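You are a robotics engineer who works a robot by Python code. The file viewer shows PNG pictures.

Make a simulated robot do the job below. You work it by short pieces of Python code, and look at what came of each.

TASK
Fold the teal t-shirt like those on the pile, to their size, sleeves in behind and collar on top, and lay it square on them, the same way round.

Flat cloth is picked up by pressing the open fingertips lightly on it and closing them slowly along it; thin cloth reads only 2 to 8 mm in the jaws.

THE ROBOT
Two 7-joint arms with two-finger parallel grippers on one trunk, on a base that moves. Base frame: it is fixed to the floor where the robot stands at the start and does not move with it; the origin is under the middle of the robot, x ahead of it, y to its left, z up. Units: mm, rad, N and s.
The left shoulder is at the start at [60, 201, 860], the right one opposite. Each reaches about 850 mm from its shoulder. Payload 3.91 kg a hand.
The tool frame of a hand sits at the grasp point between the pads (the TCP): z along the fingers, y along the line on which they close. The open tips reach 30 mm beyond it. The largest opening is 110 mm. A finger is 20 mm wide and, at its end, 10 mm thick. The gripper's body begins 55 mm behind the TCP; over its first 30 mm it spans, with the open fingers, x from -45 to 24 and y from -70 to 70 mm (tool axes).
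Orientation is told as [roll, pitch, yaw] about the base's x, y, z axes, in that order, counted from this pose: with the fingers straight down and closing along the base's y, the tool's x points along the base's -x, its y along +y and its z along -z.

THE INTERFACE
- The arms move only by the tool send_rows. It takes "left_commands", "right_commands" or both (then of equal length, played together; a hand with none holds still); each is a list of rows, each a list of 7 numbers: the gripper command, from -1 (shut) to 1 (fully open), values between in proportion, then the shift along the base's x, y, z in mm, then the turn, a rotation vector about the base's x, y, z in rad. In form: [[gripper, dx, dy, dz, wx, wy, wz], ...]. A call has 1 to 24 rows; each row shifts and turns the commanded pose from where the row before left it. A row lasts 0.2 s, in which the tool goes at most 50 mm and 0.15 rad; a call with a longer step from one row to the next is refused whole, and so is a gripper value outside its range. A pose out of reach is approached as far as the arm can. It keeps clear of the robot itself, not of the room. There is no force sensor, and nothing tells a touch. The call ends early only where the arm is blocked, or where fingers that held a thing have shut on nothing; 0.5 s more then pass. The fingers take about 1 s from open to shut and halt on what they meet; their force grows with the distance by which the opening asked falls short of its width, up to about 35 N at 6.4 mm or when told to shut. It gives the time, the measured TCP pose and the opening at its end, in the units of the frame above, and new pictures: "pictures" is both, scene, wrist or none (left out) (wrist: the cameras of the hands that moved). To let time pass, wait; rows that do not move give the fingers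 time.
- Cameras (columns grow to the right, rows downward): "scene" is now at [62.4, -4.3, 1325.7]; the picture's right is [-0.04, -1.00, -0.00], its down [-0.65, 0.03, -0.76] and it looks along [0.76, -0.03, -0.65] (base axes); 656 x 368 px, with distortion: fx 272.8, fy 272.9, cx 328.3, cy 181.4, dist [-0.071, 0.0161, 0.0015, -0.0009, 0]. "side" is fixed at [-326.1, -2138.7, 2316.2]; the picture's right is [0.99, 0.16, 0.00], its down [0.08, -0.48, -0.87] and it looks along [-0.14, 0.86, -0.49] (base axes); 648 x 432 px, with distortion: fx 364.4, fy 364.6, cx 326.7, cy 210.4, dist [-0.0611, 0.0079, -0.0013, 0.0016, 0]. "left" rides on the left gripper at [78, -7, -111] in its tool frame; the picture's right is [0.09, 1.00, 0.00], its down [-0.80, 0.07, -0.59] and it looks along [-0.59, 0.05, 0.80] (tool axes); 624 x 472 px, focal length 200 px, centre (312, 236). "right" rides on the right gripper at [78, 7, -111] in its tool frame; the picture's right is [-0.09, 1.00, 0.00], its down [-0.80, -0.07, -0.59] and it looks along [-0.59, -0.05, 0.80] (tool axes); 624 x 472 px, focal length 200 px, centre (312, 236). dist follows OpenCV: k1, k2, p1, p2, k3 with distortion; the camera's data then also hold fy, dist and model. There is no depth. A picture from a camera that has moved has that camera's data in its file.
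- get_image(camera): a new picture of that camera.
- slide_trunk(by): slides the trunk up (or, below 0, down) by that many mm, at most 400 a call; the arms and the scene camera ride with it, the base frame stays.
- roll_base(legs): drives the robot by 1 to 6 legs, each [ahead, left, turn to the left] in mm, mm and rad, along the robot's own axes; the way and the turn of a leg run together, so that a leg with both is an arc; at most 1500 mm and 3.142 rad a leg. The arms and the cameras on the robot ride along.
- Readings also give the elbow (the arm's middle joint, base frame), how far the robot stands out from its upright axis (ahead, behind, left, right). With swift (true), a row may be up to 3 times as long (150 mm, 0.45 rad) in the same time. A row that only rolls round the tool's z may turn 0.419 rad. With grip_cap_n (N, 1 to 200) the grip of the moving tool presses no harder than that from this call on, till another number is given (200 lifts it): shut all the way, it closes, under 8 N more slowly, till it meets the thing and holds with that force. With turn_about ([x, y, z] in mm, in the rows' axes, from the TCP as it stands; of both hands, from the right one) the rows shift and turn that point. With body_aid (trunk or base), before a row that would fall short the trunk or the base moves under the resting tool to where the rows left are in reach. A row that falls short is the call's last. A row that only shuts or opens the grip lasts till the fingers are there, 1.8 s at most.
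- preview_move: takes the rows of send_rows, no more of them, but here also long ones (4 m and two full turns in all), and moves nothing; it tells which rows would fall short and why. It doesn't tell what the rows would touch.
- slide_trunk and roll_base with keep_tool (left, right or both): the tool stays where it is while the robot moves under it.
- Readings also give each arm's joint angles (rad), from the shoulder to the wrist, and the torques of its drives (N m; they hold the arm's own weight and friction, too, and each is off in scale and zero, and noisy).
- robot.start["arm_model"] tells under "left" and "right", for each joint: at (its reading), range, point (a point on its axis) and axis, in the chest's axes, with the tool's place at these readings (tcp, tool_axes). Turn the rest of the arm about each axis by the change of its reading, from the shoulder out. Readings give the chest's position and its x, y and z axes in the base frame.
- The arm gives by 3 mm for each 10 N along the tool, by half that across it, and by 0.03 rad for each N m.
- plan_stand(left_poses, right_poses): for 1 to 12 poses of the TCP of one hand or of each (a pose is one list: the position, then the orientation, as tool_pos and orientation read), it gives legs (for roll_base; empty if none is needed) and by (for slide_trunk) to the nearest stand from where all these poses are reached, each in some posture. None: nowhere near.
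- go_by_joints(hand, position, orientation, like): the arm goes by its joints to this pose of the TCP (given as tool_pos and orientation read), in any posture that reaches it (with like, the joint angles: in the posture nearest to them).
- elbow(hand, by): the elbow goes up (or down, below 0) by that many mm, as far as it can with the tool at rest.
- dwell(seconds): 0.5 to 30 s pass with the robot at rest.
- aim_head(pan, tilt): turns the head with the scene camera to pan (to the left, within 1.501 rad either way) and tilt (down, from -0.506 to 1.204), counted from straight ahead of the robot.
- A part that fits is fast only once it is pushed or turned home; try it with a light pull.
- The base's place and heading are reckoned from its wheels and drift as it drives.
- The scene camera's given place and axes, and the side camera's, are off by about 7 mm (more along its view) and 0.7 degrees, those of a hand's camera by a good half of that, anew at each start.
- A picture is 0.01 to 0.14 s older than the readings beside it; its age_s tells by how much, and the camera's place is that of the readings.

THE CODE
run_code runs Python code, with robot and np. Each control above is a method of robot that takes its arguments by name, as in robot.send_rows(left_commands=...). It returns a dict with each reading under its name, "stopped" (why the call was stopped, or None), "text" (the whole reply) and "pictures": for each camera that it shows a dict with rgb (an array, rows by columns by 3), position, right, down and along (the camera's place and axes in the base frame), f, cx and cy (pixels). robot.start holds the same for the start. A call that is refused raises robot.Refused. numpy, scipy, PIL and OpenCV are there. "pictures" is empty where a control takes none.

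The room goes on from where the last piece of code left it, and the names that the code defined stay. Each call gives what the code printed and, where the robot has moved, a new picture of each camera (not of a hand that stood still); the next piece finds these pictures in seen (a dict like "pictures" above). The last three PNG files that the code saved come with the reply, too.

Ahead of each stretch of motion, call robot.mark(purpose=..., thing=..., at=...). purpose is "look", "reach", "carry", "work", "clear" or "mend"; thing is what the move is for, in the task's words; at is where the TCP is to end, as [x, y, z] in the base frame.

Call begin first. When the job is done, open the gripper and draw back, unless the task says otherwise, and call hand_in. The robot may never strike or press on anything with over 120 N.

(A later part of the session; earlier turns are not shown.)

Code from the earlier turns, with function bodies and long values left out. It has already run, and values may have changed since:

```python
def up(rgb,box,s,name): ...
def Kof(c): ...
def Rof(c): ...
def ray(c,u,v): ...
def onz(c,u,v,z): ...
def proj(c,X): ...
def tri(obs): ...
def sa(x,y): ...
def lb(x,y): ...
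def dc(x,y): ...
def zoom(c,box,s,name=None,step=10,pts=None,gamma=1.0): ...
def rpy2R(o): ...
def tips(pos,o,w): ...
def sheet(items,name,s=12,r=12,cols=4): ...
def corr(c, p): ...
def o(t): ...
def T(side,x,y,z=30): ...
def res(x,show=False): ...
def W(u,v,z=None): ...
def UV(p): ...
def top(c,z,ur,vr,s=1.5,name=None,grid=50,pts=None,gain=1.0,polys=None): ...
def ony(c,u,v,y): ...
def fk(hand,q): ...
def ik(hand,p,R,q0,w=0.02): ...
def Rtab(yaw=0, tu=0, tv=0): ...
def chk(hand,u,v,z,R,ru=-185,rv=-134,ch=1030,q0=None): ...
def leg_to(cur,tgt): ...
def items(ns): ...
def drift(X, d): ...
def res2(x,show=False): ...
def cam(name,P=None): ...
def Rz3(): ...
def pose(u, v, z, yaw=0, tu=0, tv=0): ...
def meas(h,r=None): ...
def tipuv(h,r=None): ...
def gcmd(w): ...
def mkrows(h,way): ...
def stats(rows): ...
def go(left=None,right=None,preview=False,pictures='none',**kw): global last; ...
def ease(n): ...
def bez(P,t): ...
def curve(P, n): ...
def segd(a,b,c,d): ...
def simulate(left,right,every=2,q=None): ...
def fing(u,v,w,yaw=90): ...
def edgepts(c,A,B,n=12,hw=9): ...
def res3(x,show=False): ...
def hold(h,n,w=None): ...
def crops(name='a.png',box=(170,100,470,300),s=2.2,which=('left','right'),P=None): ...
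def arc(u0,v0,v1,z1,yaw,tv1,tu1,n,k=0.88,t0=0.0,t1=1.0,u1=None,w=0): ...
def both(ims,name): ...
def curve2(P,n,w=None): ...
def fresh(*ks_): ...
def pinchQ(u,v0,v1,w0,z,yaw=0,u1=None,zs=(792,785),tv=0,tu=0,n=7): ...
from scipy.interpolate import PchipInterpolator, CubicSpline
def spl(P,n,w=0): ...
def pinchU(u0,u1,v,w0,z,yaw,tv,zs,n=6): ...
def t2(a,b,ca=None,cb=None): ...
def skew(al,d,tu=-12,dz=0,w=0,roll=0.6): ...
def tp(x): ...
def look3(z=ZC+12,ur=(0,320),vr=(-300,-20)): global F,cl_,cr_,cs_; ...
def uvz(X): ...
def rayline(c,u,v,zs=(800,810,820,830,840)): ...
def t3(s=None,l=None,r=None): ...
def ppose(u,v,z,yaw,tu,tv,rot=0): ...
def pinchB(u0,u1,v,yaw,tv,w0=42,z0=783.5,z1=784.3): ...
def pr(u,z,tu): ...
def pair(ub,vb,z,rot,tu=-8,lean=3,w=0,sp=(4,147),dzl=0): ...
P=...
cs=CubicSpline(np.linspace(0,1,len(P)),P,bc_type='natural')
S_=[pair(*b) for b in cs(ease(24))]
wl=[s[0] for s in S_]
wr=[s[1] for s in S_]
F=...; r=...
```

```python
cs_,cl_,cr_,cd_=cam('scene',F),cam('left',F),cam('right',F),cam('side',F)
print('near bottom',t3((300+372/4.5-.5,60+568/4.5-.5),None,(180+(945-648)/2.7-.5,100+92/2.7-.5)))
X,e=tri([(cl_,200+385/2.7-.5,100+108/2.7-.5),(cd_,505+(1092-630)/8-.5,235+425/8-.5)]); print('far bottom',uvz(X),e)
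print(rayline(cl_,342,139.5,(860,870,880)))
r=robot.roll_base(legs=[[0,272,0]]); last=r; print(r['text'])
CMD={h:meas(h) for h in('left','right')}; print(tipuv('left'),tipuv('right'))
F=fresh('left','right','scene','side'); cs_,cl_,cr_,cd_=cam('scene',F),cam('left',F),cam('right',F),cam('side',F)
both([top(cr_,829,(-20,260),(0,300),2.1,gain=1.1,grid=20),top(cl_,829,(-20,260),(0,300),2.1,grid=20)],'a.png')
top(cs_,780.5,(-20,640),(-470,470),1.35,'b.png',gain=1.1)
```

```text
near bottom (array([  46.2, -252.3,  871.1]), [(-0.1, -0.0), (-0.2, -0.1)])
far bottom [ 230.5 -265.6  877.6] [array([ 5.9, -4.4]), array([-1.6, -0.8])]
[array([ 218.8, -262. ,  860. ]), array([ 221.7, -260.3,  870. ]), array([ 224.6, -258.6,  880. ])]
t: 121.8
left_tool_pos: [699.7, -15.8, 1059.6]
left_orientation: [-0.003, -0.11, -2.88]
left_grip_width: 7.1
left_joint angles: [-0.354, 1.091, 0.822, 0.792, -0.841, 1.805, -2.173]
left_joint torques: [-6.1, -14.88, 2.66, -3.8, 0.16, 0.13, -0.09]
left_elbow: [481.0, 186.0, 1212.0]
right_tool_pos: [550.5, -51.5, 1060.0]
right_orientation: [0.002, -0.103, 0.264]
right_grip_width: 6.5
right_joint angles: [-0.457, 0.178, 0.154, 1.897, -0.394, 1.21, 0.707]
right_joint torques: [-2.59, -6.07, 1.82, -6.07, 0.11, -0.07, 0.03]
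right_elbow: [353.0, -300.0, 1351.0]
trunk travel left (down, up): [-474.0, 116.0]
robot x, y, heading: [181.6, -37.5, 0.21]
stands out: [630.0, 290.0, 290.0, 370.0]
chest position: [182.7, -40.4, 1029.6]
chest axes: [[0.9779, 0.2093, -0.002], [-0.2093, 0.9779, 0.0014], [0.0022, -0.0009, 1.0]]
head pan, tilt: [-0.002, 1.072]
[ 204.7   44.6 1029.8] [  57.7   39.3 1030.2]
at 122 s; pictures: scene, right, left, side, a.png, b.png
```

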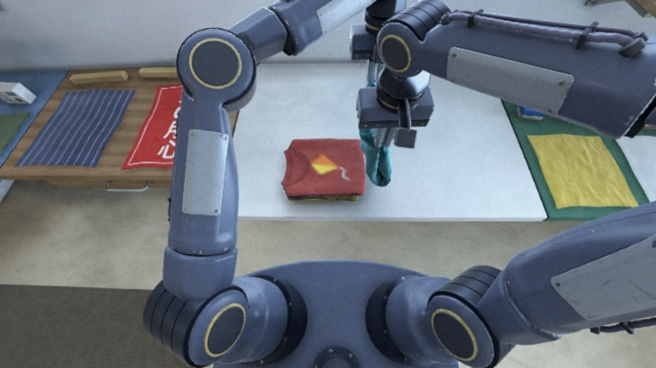

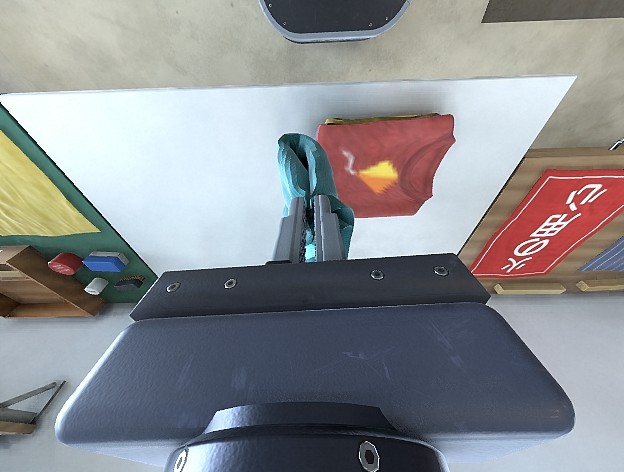

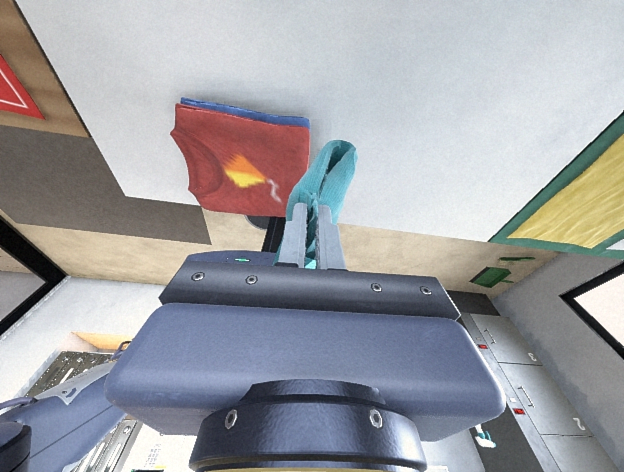

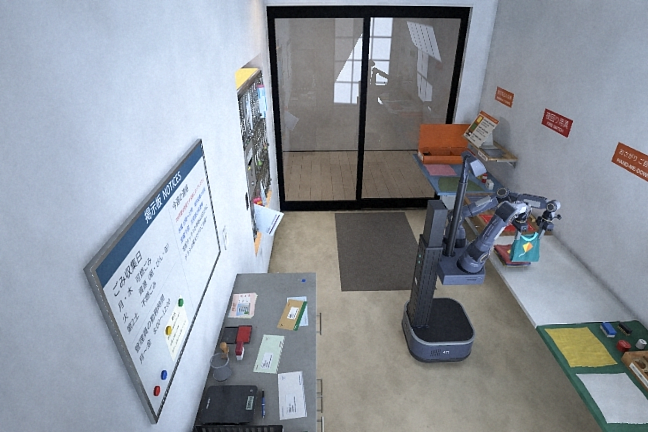

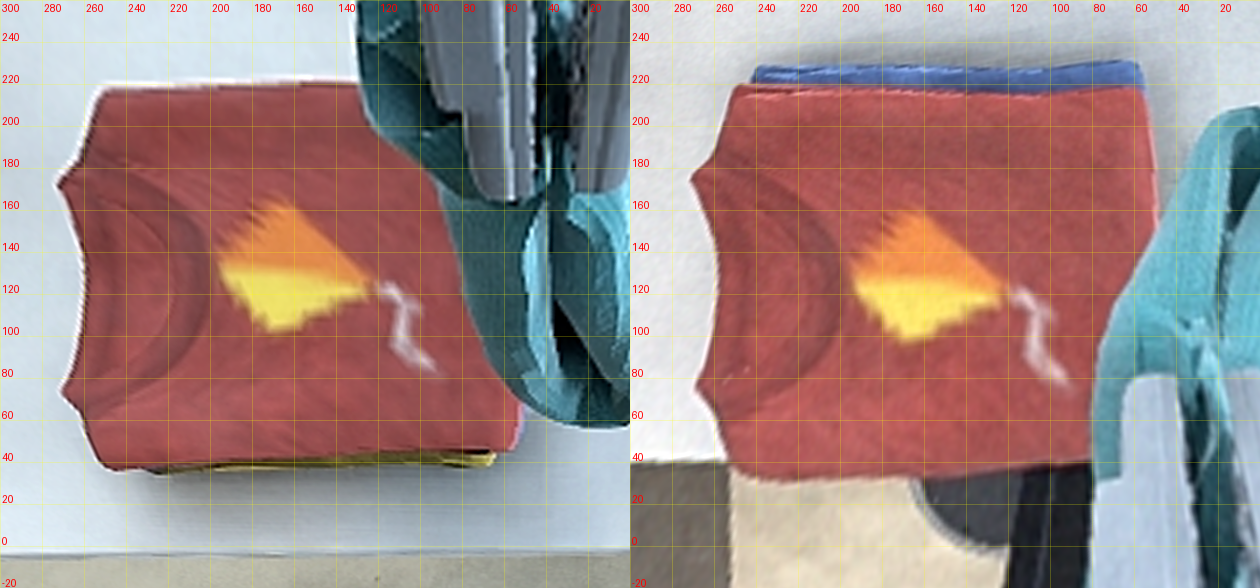

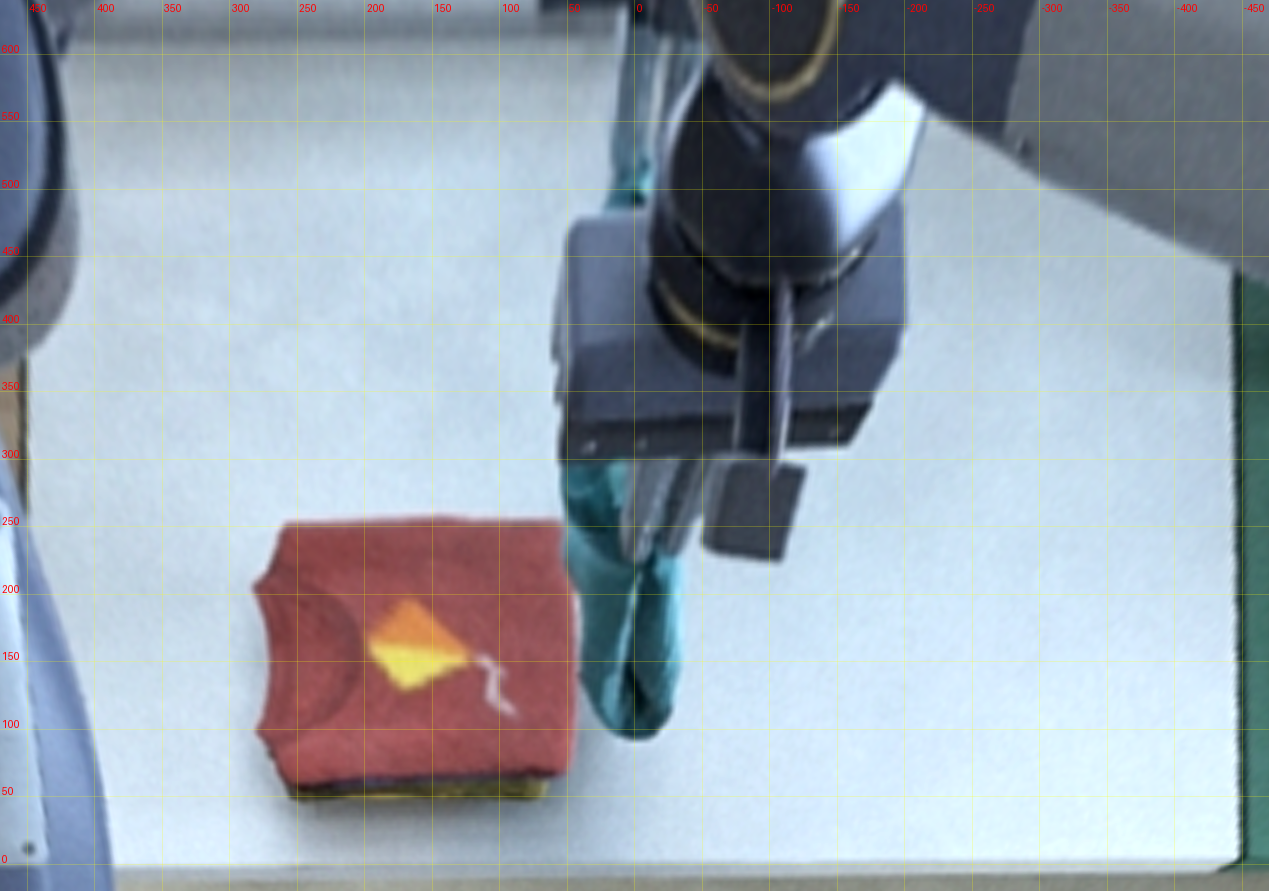

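```python
P=np.array([(57.7,39.3,1030,-87.9,0,6),(56,62,1010,-88,-3,6),(56,84,988,-88,-7,6),(56.5,114,970,-88,-11,5.5),(57,142,947,-88,-14,5),(57.5,168,921,-88,-15,5)],float)
cs=CubicSpline(np.linspace(0,1,len(P)),P,bc_type='natural')
S_=[pair(*b) for b in cs(ease(12))]
wl=[s[0] for s in S_]; wr=[s[1] for s in S_]
P2_=np.array([(57.5,168,921,-88,-15,5),(58,192,892,-88,-14,4.5),(58.5,207,864,-88,-12,4),(58.5,214,840,-88,-11,3)],float)
S2=[pair(*b) for b in P2_[1:]]+[pair(58.5,232,840,-88,-5,3,42),pair(58.5,270,840,-88,-5,3,42)]
r=go(wl+[s[0] for s in S2],wr+[s[1] for s in S2],preview=True)
if 'every row is in reach' in r['text']:
    r=go(wl,wr)
    F=fresh('left','right','scene','side'); cs_,cl_,cr_,cd_=cam('scene',F),cam('left',F),cam('right',F),cam('side',F)
    both([top(cr_,838,(0,260),(10,300),2.1,gain=1.1,grid=20),top(cl_,838,(0,260),(10,300),2.1,grid=20)],'a.png')
    both([zoom(F['scene'],(260,110,400,220),5,step=0,gamma=.8),zoom(F['side'],(485,225,555,280),8,step=0,gamma=.7)],'b.png')
```

```text
{'left_commands': (17, np.float64(38.0), np.float64(0.105)), 'right_commands': (17, np.float64(38.0), np.float64(0.105))}
every row is in reach
{'left_commands': (12, np.float64(19.6), np.float64(0.037)), 'right_commands': (12, np.float64(19.6), np.float64(0.037))}
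left tip [204.  171.9 920.8] err [-1.1  2.7 -0.3] [-0.004  0.001  0.001] w 7.1 tq [-6.49, -12.73, 4.47, -3.46, 0.5, -0.26, 0.06]
right tip [ 57.3 168.7 921.6] err [-0.3  0.7  0.5] [-0.003  0.     0.001] w 6.5 tq [-3.34, -13.02, 1.43, -4.62, -0.17, 0.35, 0.0]
at 126 s; pictures: scene, right, left, side, a.png, b.png
```

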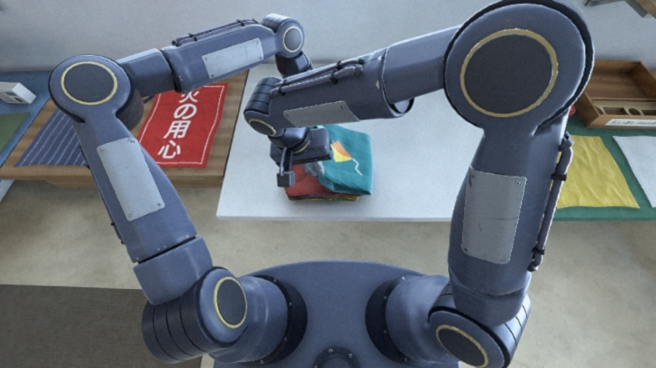

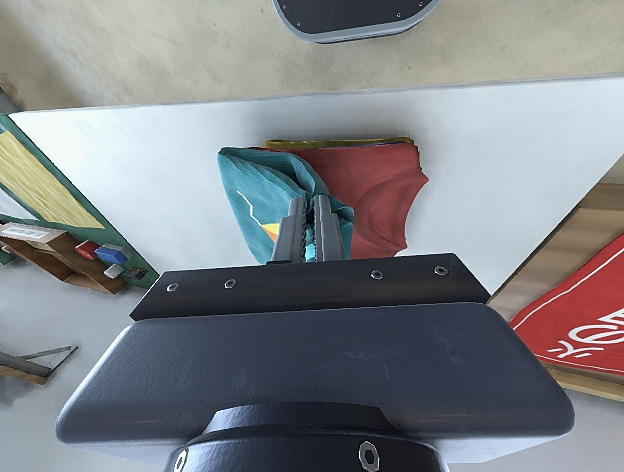

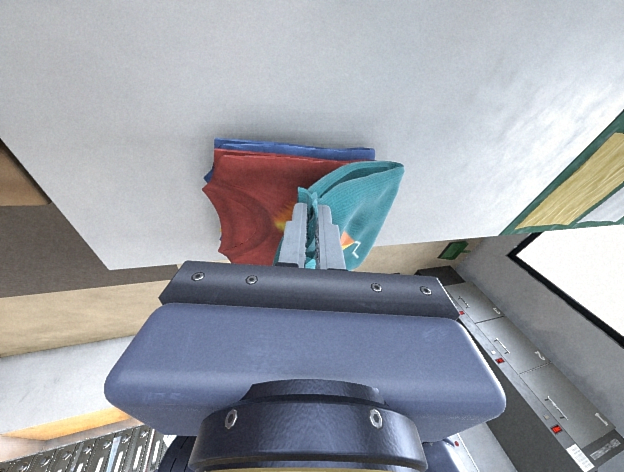

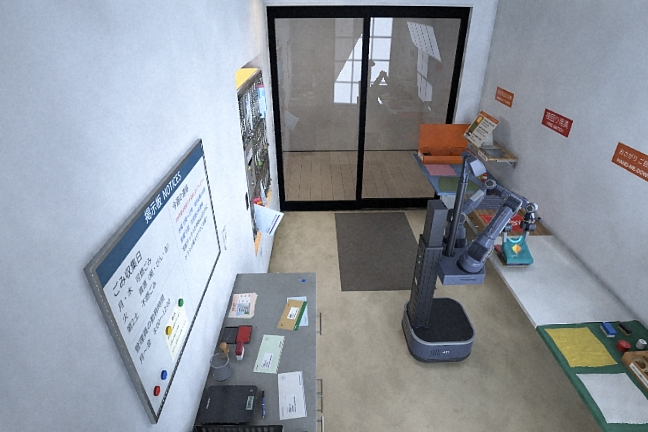

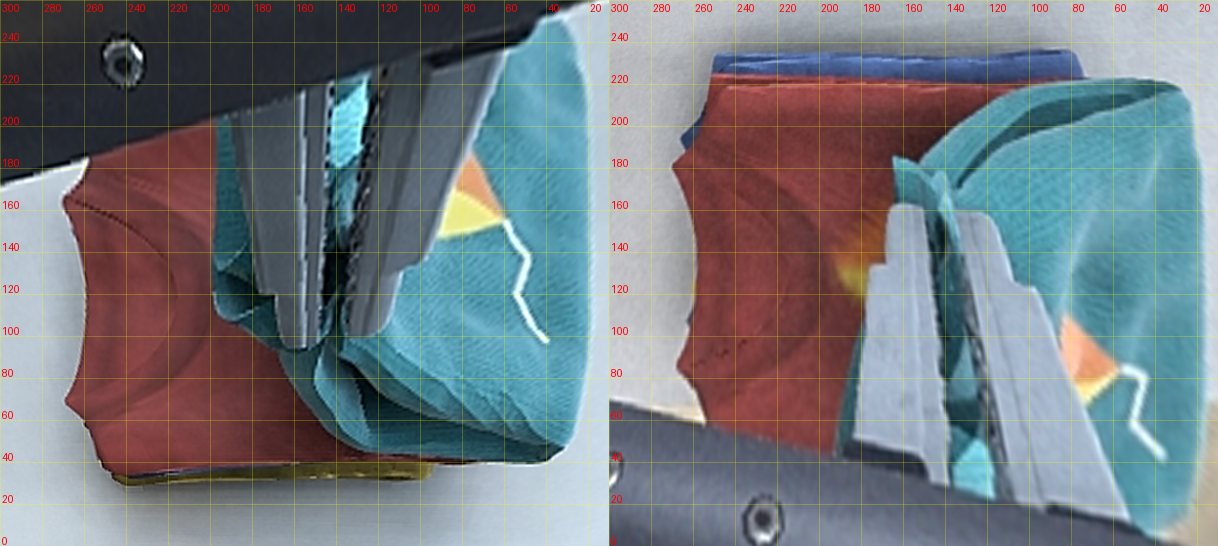

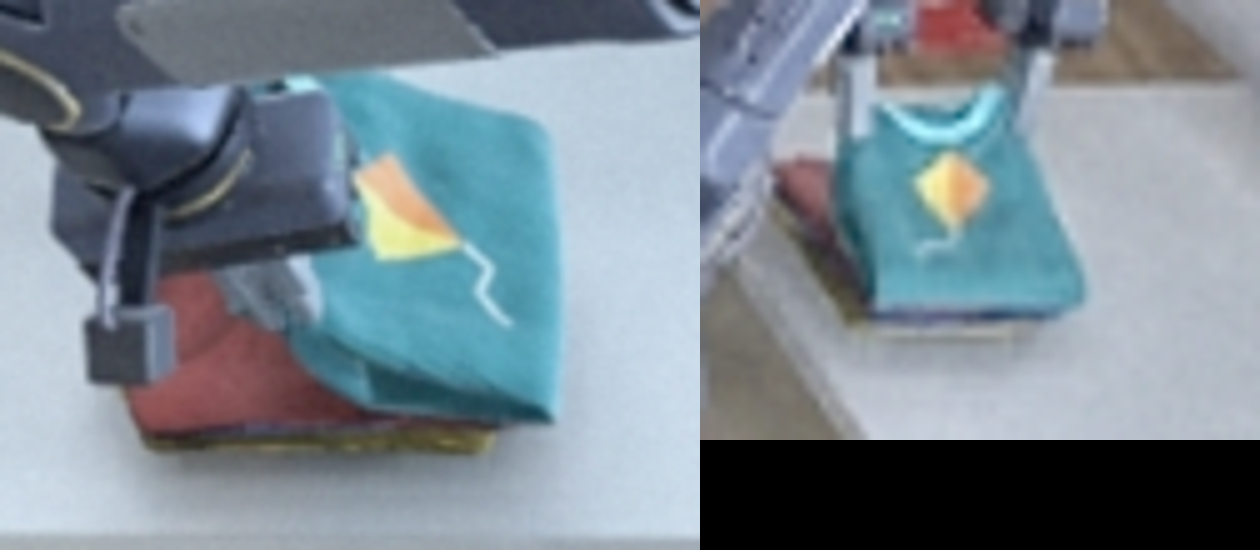

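```python
P=np.array([(57.5,168,921,-88,-15,5),(57.8,186,911,-88.2,-15,4.7),(58,201,891,-88.4,-14,4.2),(58,209,868,-88.5,-12,3.6),(58,212,848,-88.5,-11,3)],float)
cs=CubicSpline(np.linspace(0,1,len(P)),P,bc_type='natural')
S_=[pair(*b) for b in cs(ease(9))]
r=go([s[0] for s in S_],[s[1] for s in S_])
def look4(z=838):
    global F,cs_,cl_,cr_,cd_
    F=fresh('left','right','scene','side'); cs_,cl_,cr_,cd_=cam('scene',F),cam('left',F),cam('right',F),cam('side',F)
    both([top(cr_,z,(0,260),(10,300),2.1,gain=1.1,grid=20),top(cl_,z,(0,260),(10,300),2.1,grid=20)],'a.png')
    both([zoom(F['scene'],(260,110,400,220),5,step=0,gamma=.8),zoom(F['side'],(485,225,555,280),8,step=0,gamma=.7)],'b.png')
look4()
```

```text
{'left_commands': (9, np.float64(13.9), np.float64(0.021)), 'right_commands': (9, np.float64(14.0), np.float64(0.02))}
left tip [204.4 213.6 848.4] err [-1.   1.6  0.4] [-0.     0.002 -0.   ] w 7.1 tq [-5.22, -12.83, 4.64, -2.61, 0.48, -0.12, -0.08]
right tip [ 57.8 213.2 848.7] err [-0.4  1.2  0.7] [-0.005  0.     0.001] w 6.5 tq [-3.44, -14.8, 1.79, -4.0, -0.03, 0.2, 0.03]
at 129 s; pictures: scene, right, left, side, a.png, b.png
```

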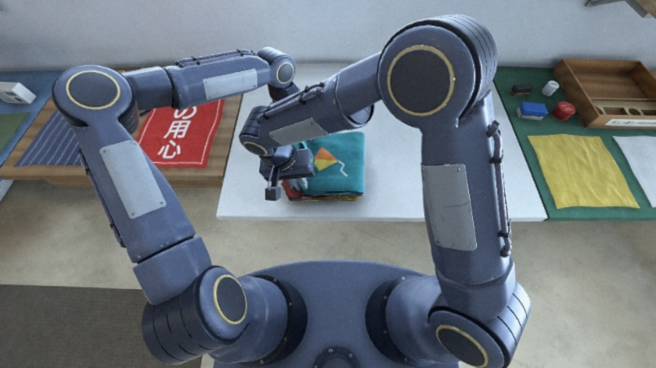

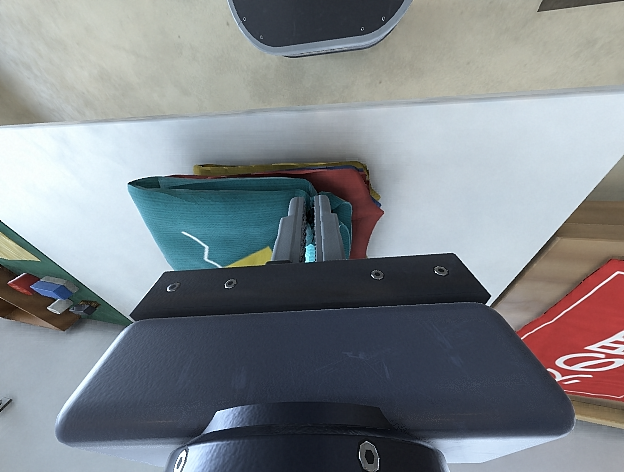

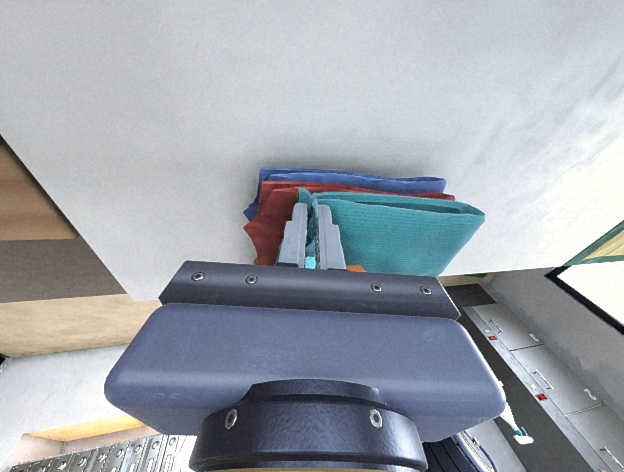

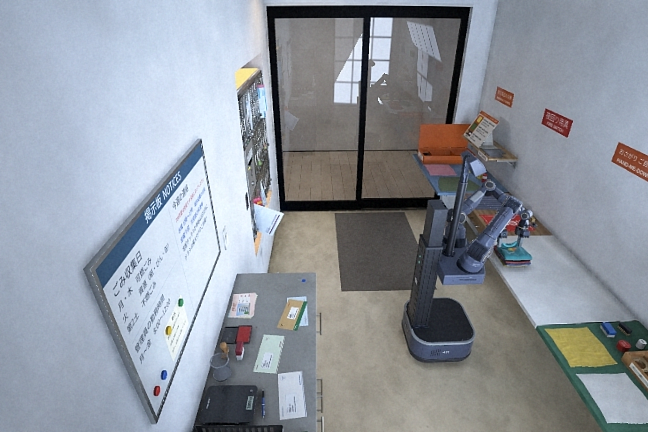

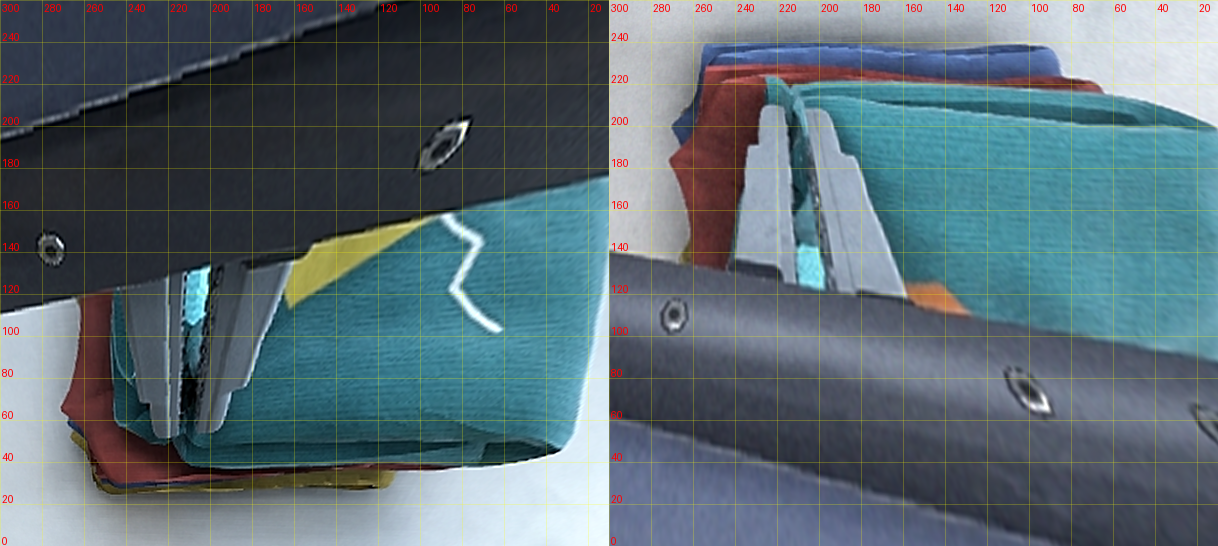

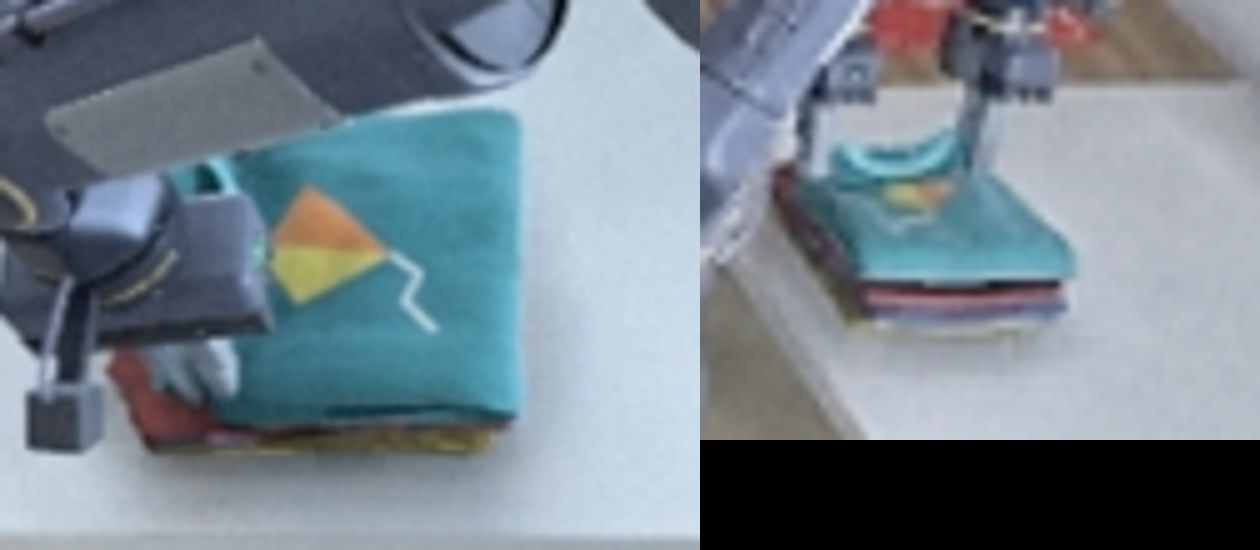

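```python
both([zoom(F['right'],(115,150,395,275),4.6,step=10,gamma=.8)],'a.png'); both([zoom(F['left'],(230,155,500,285),4.6,step=10,gamma=.8)],'b.png')
zoom(F['scene'],(275,120,375,210),9,'c.png',step=10,gamma=.8)
print('fold near',t3((363.3,192.5),None,(127.5,184))); print('fold far',t3((363.5,134),(485,213.5),None))
print('tail end',t3((347.2,175.8),None,(182,232.5)),'bend',t3((340.3,169.5),None,(207.5,246)),'kite R',t3((319.3,171),None,(271,246)))
```

```text
fold near (array([ 36.5,  59.8, 855.4]), [(0.0, -0.5), (-0.3, -1.5)])
fold far (array([213.9,  50.7, 860.2]), [(0.6, -0.8), (-3.6, 0.5)])
tail end (array([ 76.4,  99.5, 866.6]), [(-0.1, -0.5), (-0.4, -1.4)]) bend (array([ 94.2, 116.3, 864.7]), [(-0.0, -0.0), (-0.0, -0.1)]) kite R (array([101.1, 171. , 848. ]), [(-0.4, -0.7), (-0.9, -2.0)])
at 129 s; pictures: a.png, b.png, c.png
```

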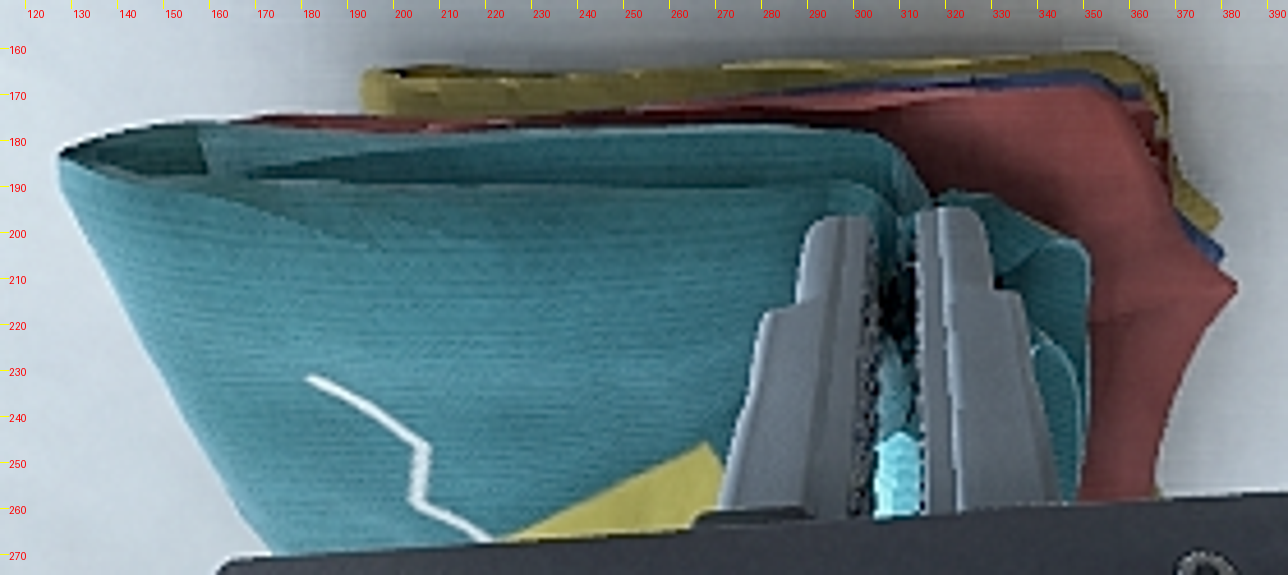

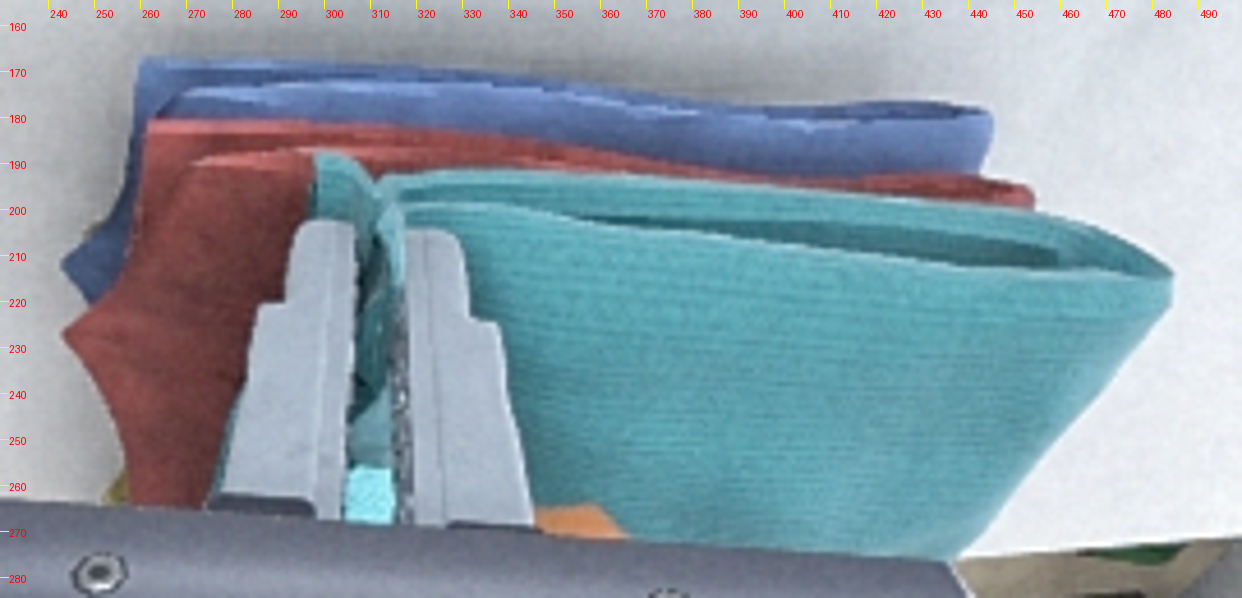

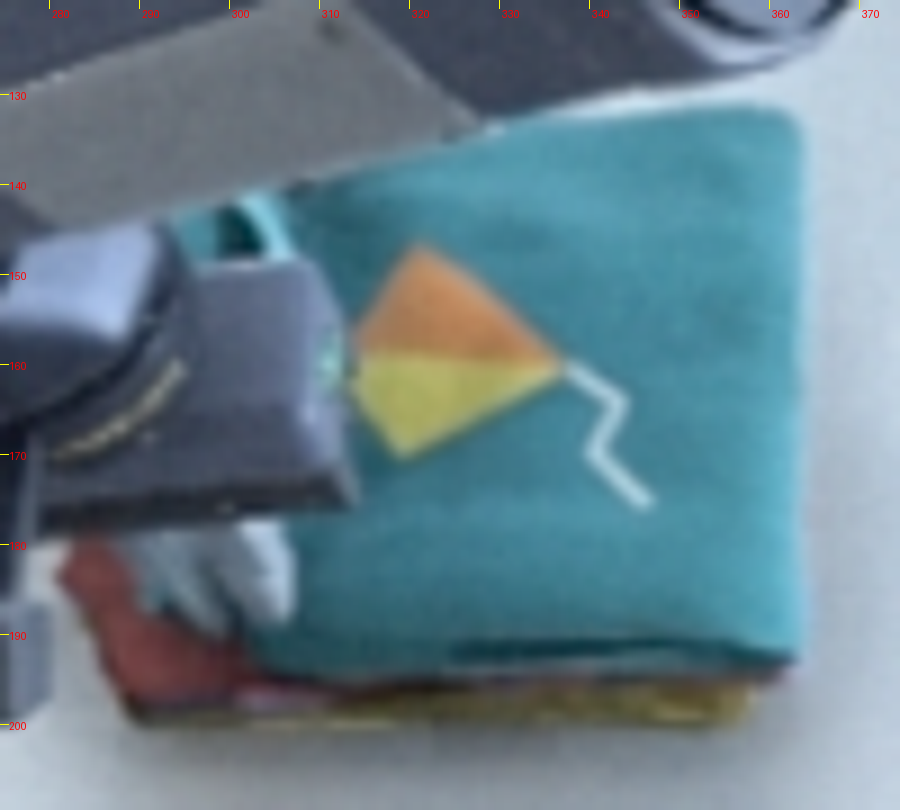

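```python
S_=[pair(59,213,842,-88.5,-11,3),pair(60,213.5,837,-88.5,-11,3),pair(60,213.5,834,-88.5,-11,3)]
r=go([s[0] for s in S_],[s[1] for s in S_])
F=crops('a.png',box=(220,140,410,280),s=3.3)
```

```text
{'left_commands': (3, np.float64(6.2), np.float64(0.0)), 'right_commands': (3, np.float64(6.2), np.float64(0.0))}
left tip [206.6 214.9 834.8] err [-0.6  1.5  0.8] [-0.003  0.003 -0.   ] w 7.1 tq [-5.43, -12.58, 3.68, -2.4, 0.11, -0.33, -0.02]
right tip [ 59.7 214.5 835. ] err [-0.5  1.1  1. ] [-0.005  0.     0.001] w 6.5 tq [-3.59, -14.53, 1.47, -3.28, -0.04, 0.14, 0.08]
at 131 s; pictures: scene, right, left, side, a.png
```

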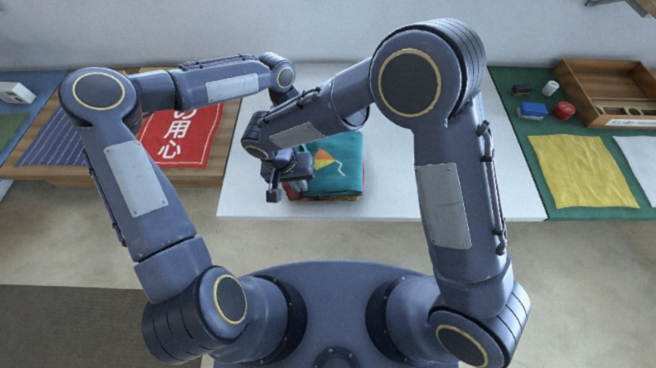

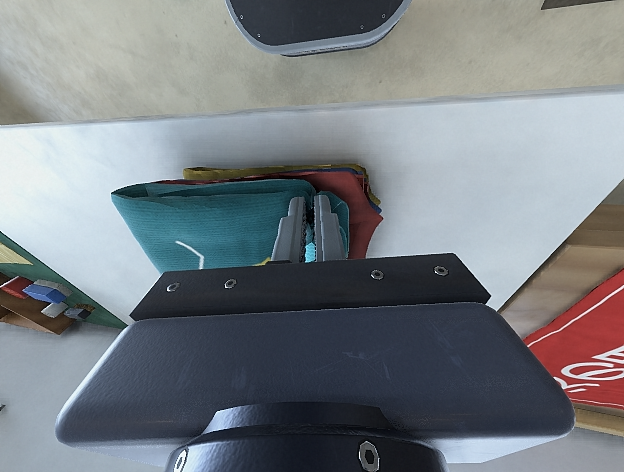

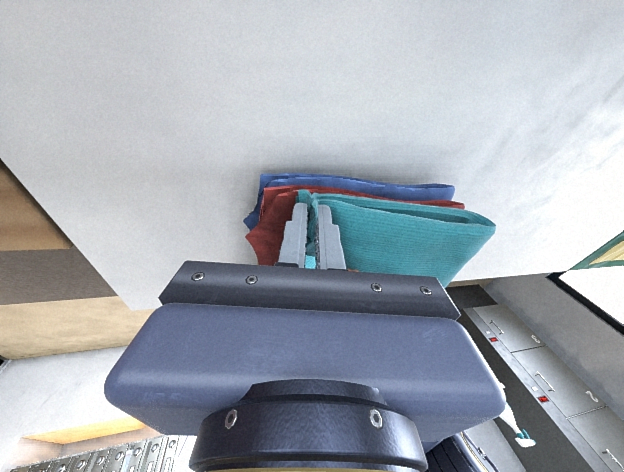

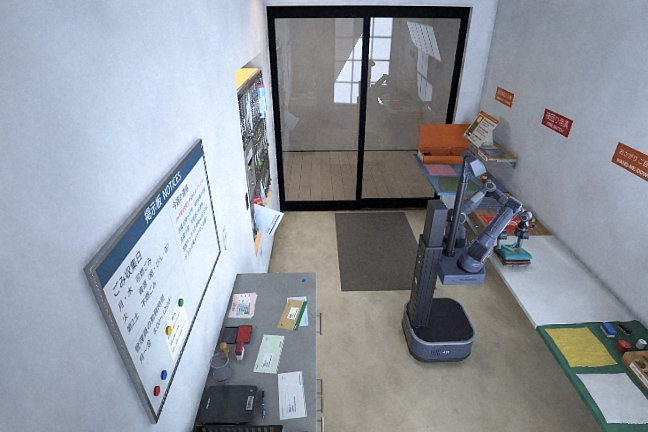

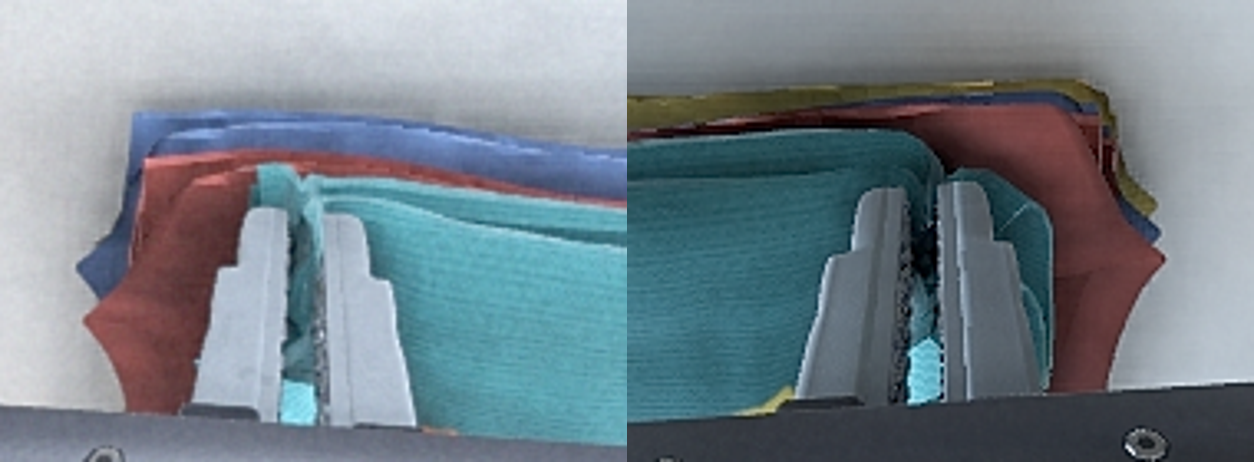

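```python
ws=[12,17,22,27,32,37,42,46,46]; fr=[7]+ws[:-1]
S_=[pair(60-0.025*(f-7)/2,213.5+(f-7)/2,833,-88.5,-11+3*(f-7)/39,3,w) for w,f in zip(ws,fr)]
robot.mark(purpose='clear',thing='folded teal t-shirt, let go on the pile',at=[float(x) for x in S_[-1][1][0][0]])
r=go([s[0] for s in S_],[s[1] for s in S_])
F=crops('a.png',box=(210,140,420,280),s=3)
```

```text
{'left_commands': (9, np.float64(2.3), np.float64(0.007)), 'right_commands': (9, np.float64(2.3), np.float64(0.007))}
left tip [206.2 234.1 833.4] err [-0.6  1.3  0.3] [-0.006  0.002  0.003] w 45.6 tq [-5.07, -13.42, 4.55, -2.77, 0.34, -0.01, -0.02]
right tip [ 58.7 233.7 833.5] err [-0.9  0.8  0.4] [-0.007 -0.    -0.002] w 45.6 tq [-3.89, -15.31, 1.68, -4.07, -0.09, 0.1, 0.0]
at 134 s; pictures: scene, right, left, side, a.png
```

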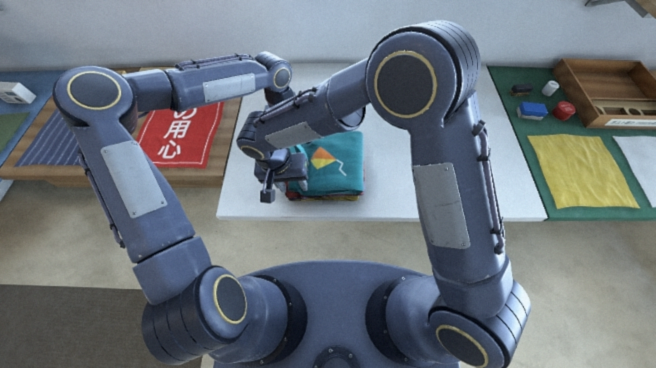

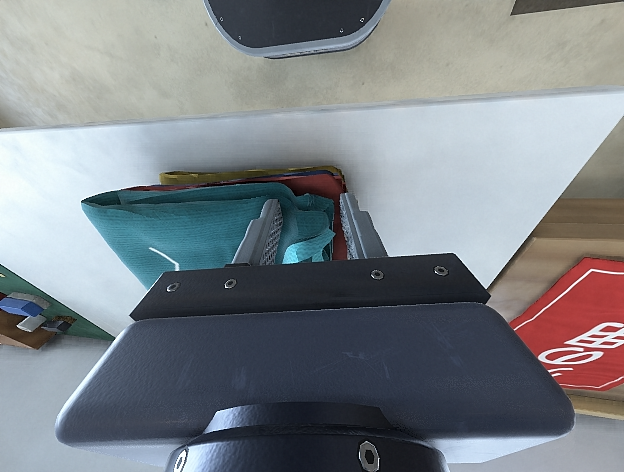

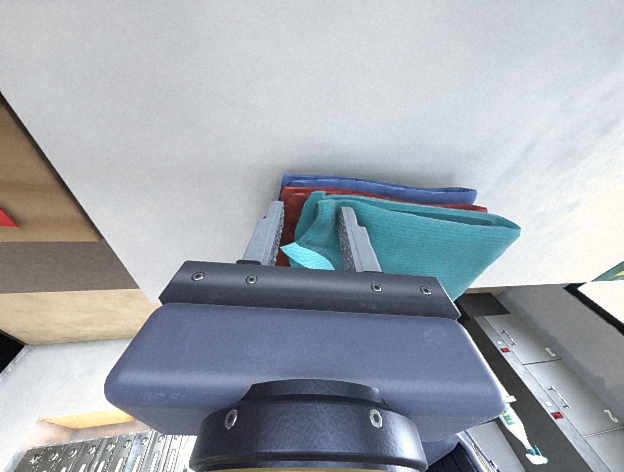

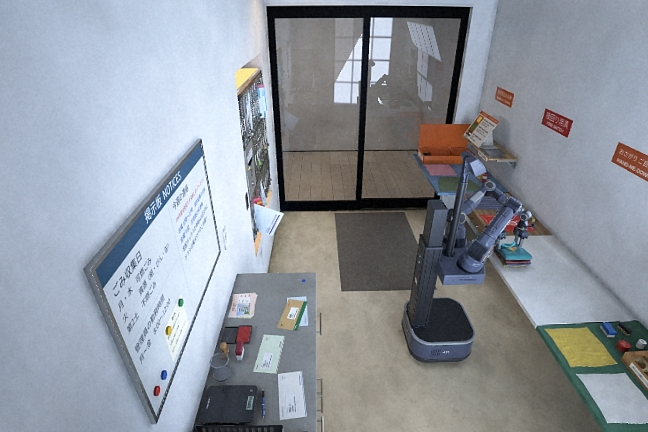

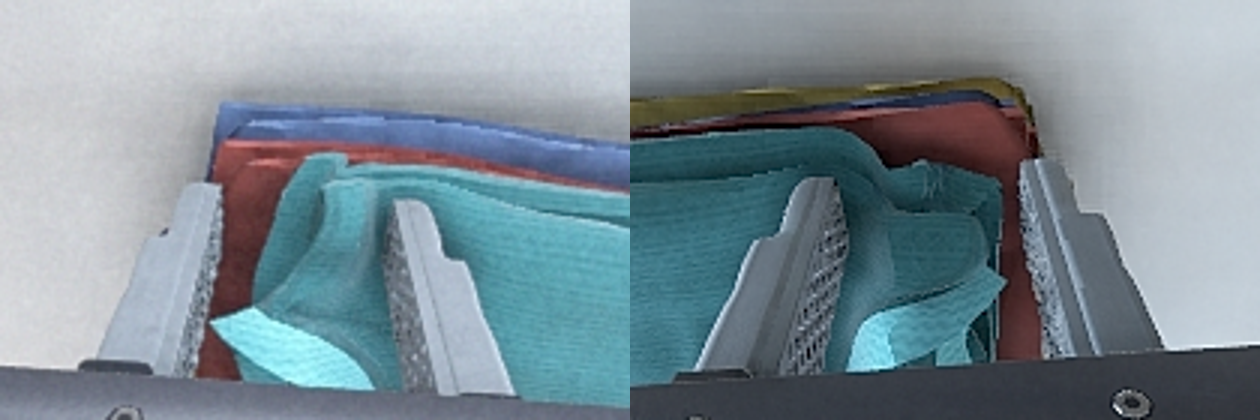

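```python
seq=[(236,836,-4),(243,838,0),(252,839,3),(261,839,4),(269,841,4),(275,852,4),(279,872,2),(282,897,0),(284,915,0)]
S_=[pair(59.5-0.025*(v-233),v,z,-88.5,tu,3,46) for v,z,tu in seq]
wl=[s[0] for s in S_]; wr=[s[1] for s in S_]
r=go(wl,wr,preview=True)
if 'every row is in reach' in r['text']:
    r=go(wl,wr); look4(845)
    both([zoom(F['left'],(260,110,500,280),2.7,step=0,gamma=.8),zoom(F['right'],(110,110,350,280),2.7,step=0,gamma=.8)],'c.png')
```

```text
{'left_commands': (9, np.float64(25.3), np.float64(0.07)), 'right_commands': (9, np.float64(25.3), np.float64(0.07))}
every row is in reach
{'left_commands': (9, np.float64(25.3), np.float64(0.07)), 'right_commands': (9, np.float64(25.3), np.float64(0.07))}
left tip [205.1 285.1 915.6] err [-0.4  1.2  0.6] [ 0.    -0.     0.003] w 45.6 tq [-5.75, -12.18, 3.97, -3.97, 0.09, 0.1, 0.07]
right tip [ 57.4 285.2 915.1] err [-1.1  1.1  0.1] [-0.002  0.001  0.001] w 45.6 tq [-3.38, -14.93, 2.14, -5.17, 0.0, 0.08, 0.0]
at 136 s; pictures: scene, right, left, side, a.png, b.png, c.png
```

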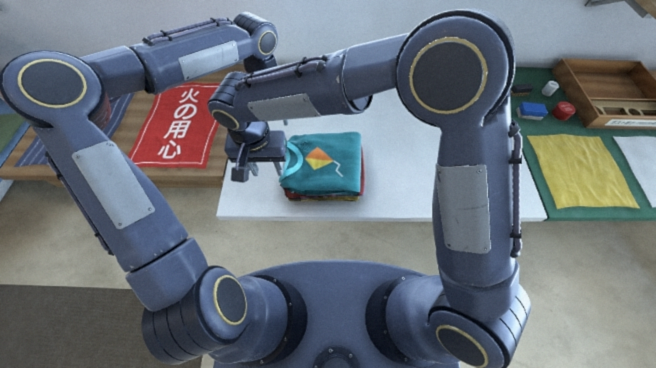

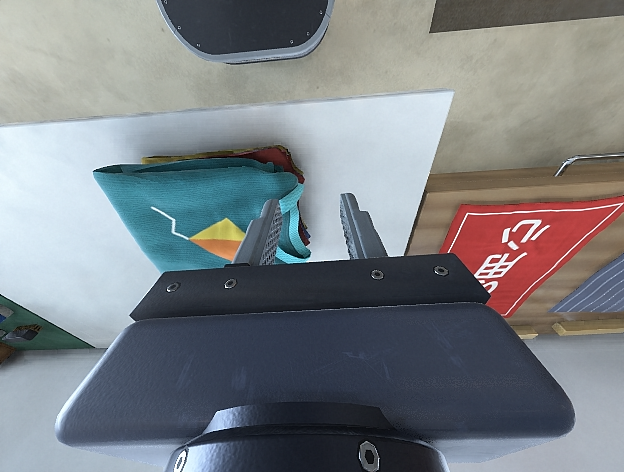

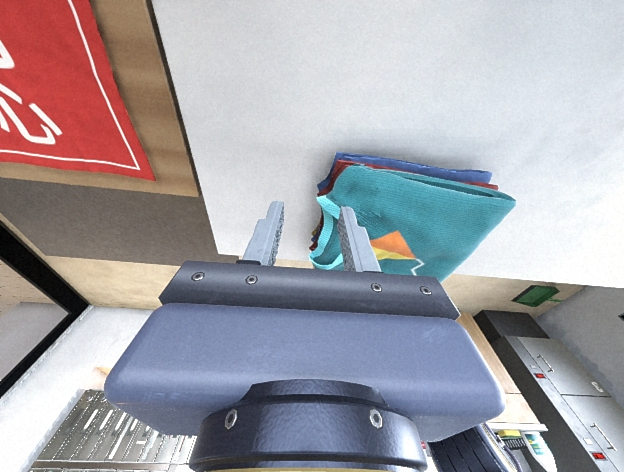

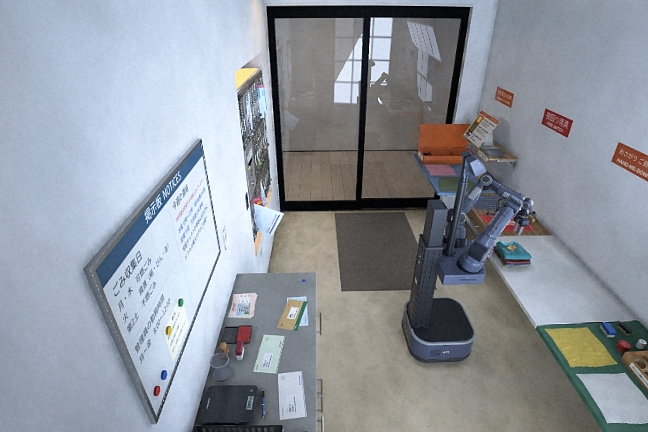

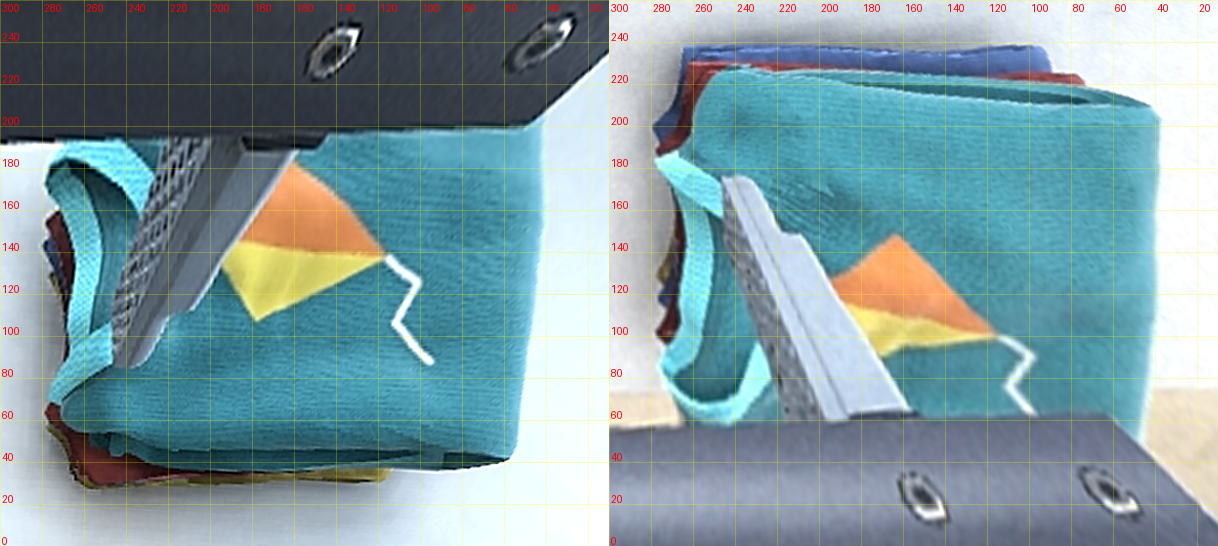

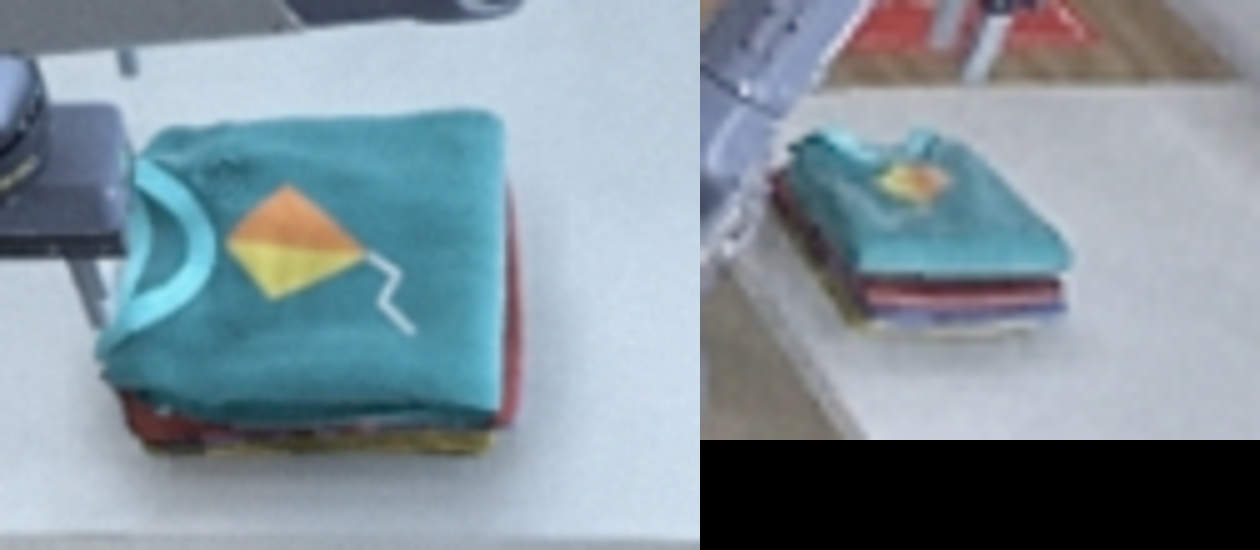

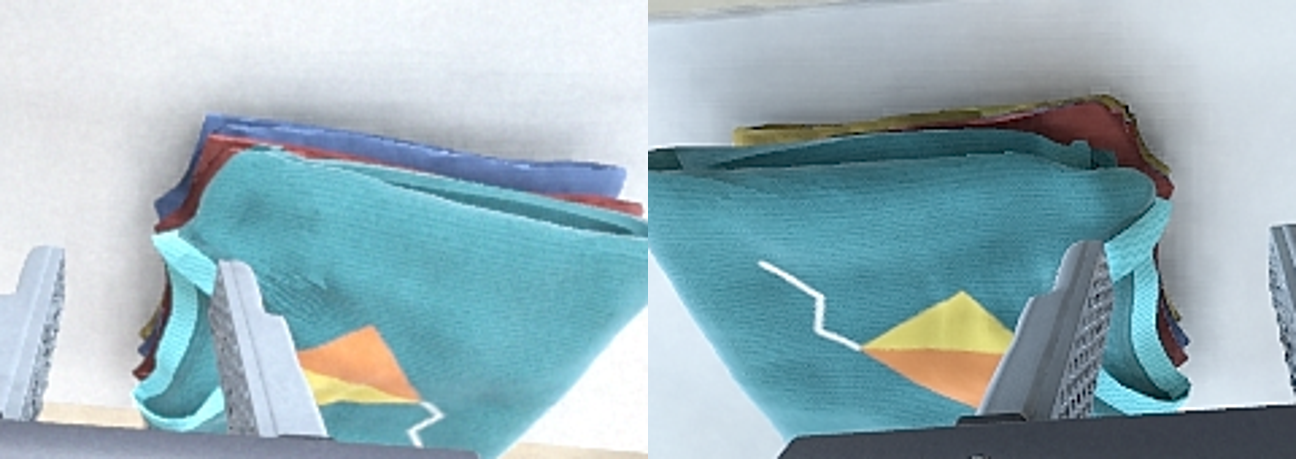

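```python
zoom(F['scene'],(272,122,372,208),10,'a.png',step=10,gamma=.8)
zoom(F['left'],(300,140,525,290),5.5,'b.png',step=10,gamma=.8)
zoom(F['right'],(85,135,320,280),5.3,'c.png',step=10,gamma=.8)
```

```text
at 136 s; pictures: a.png, b.png, c.png
```

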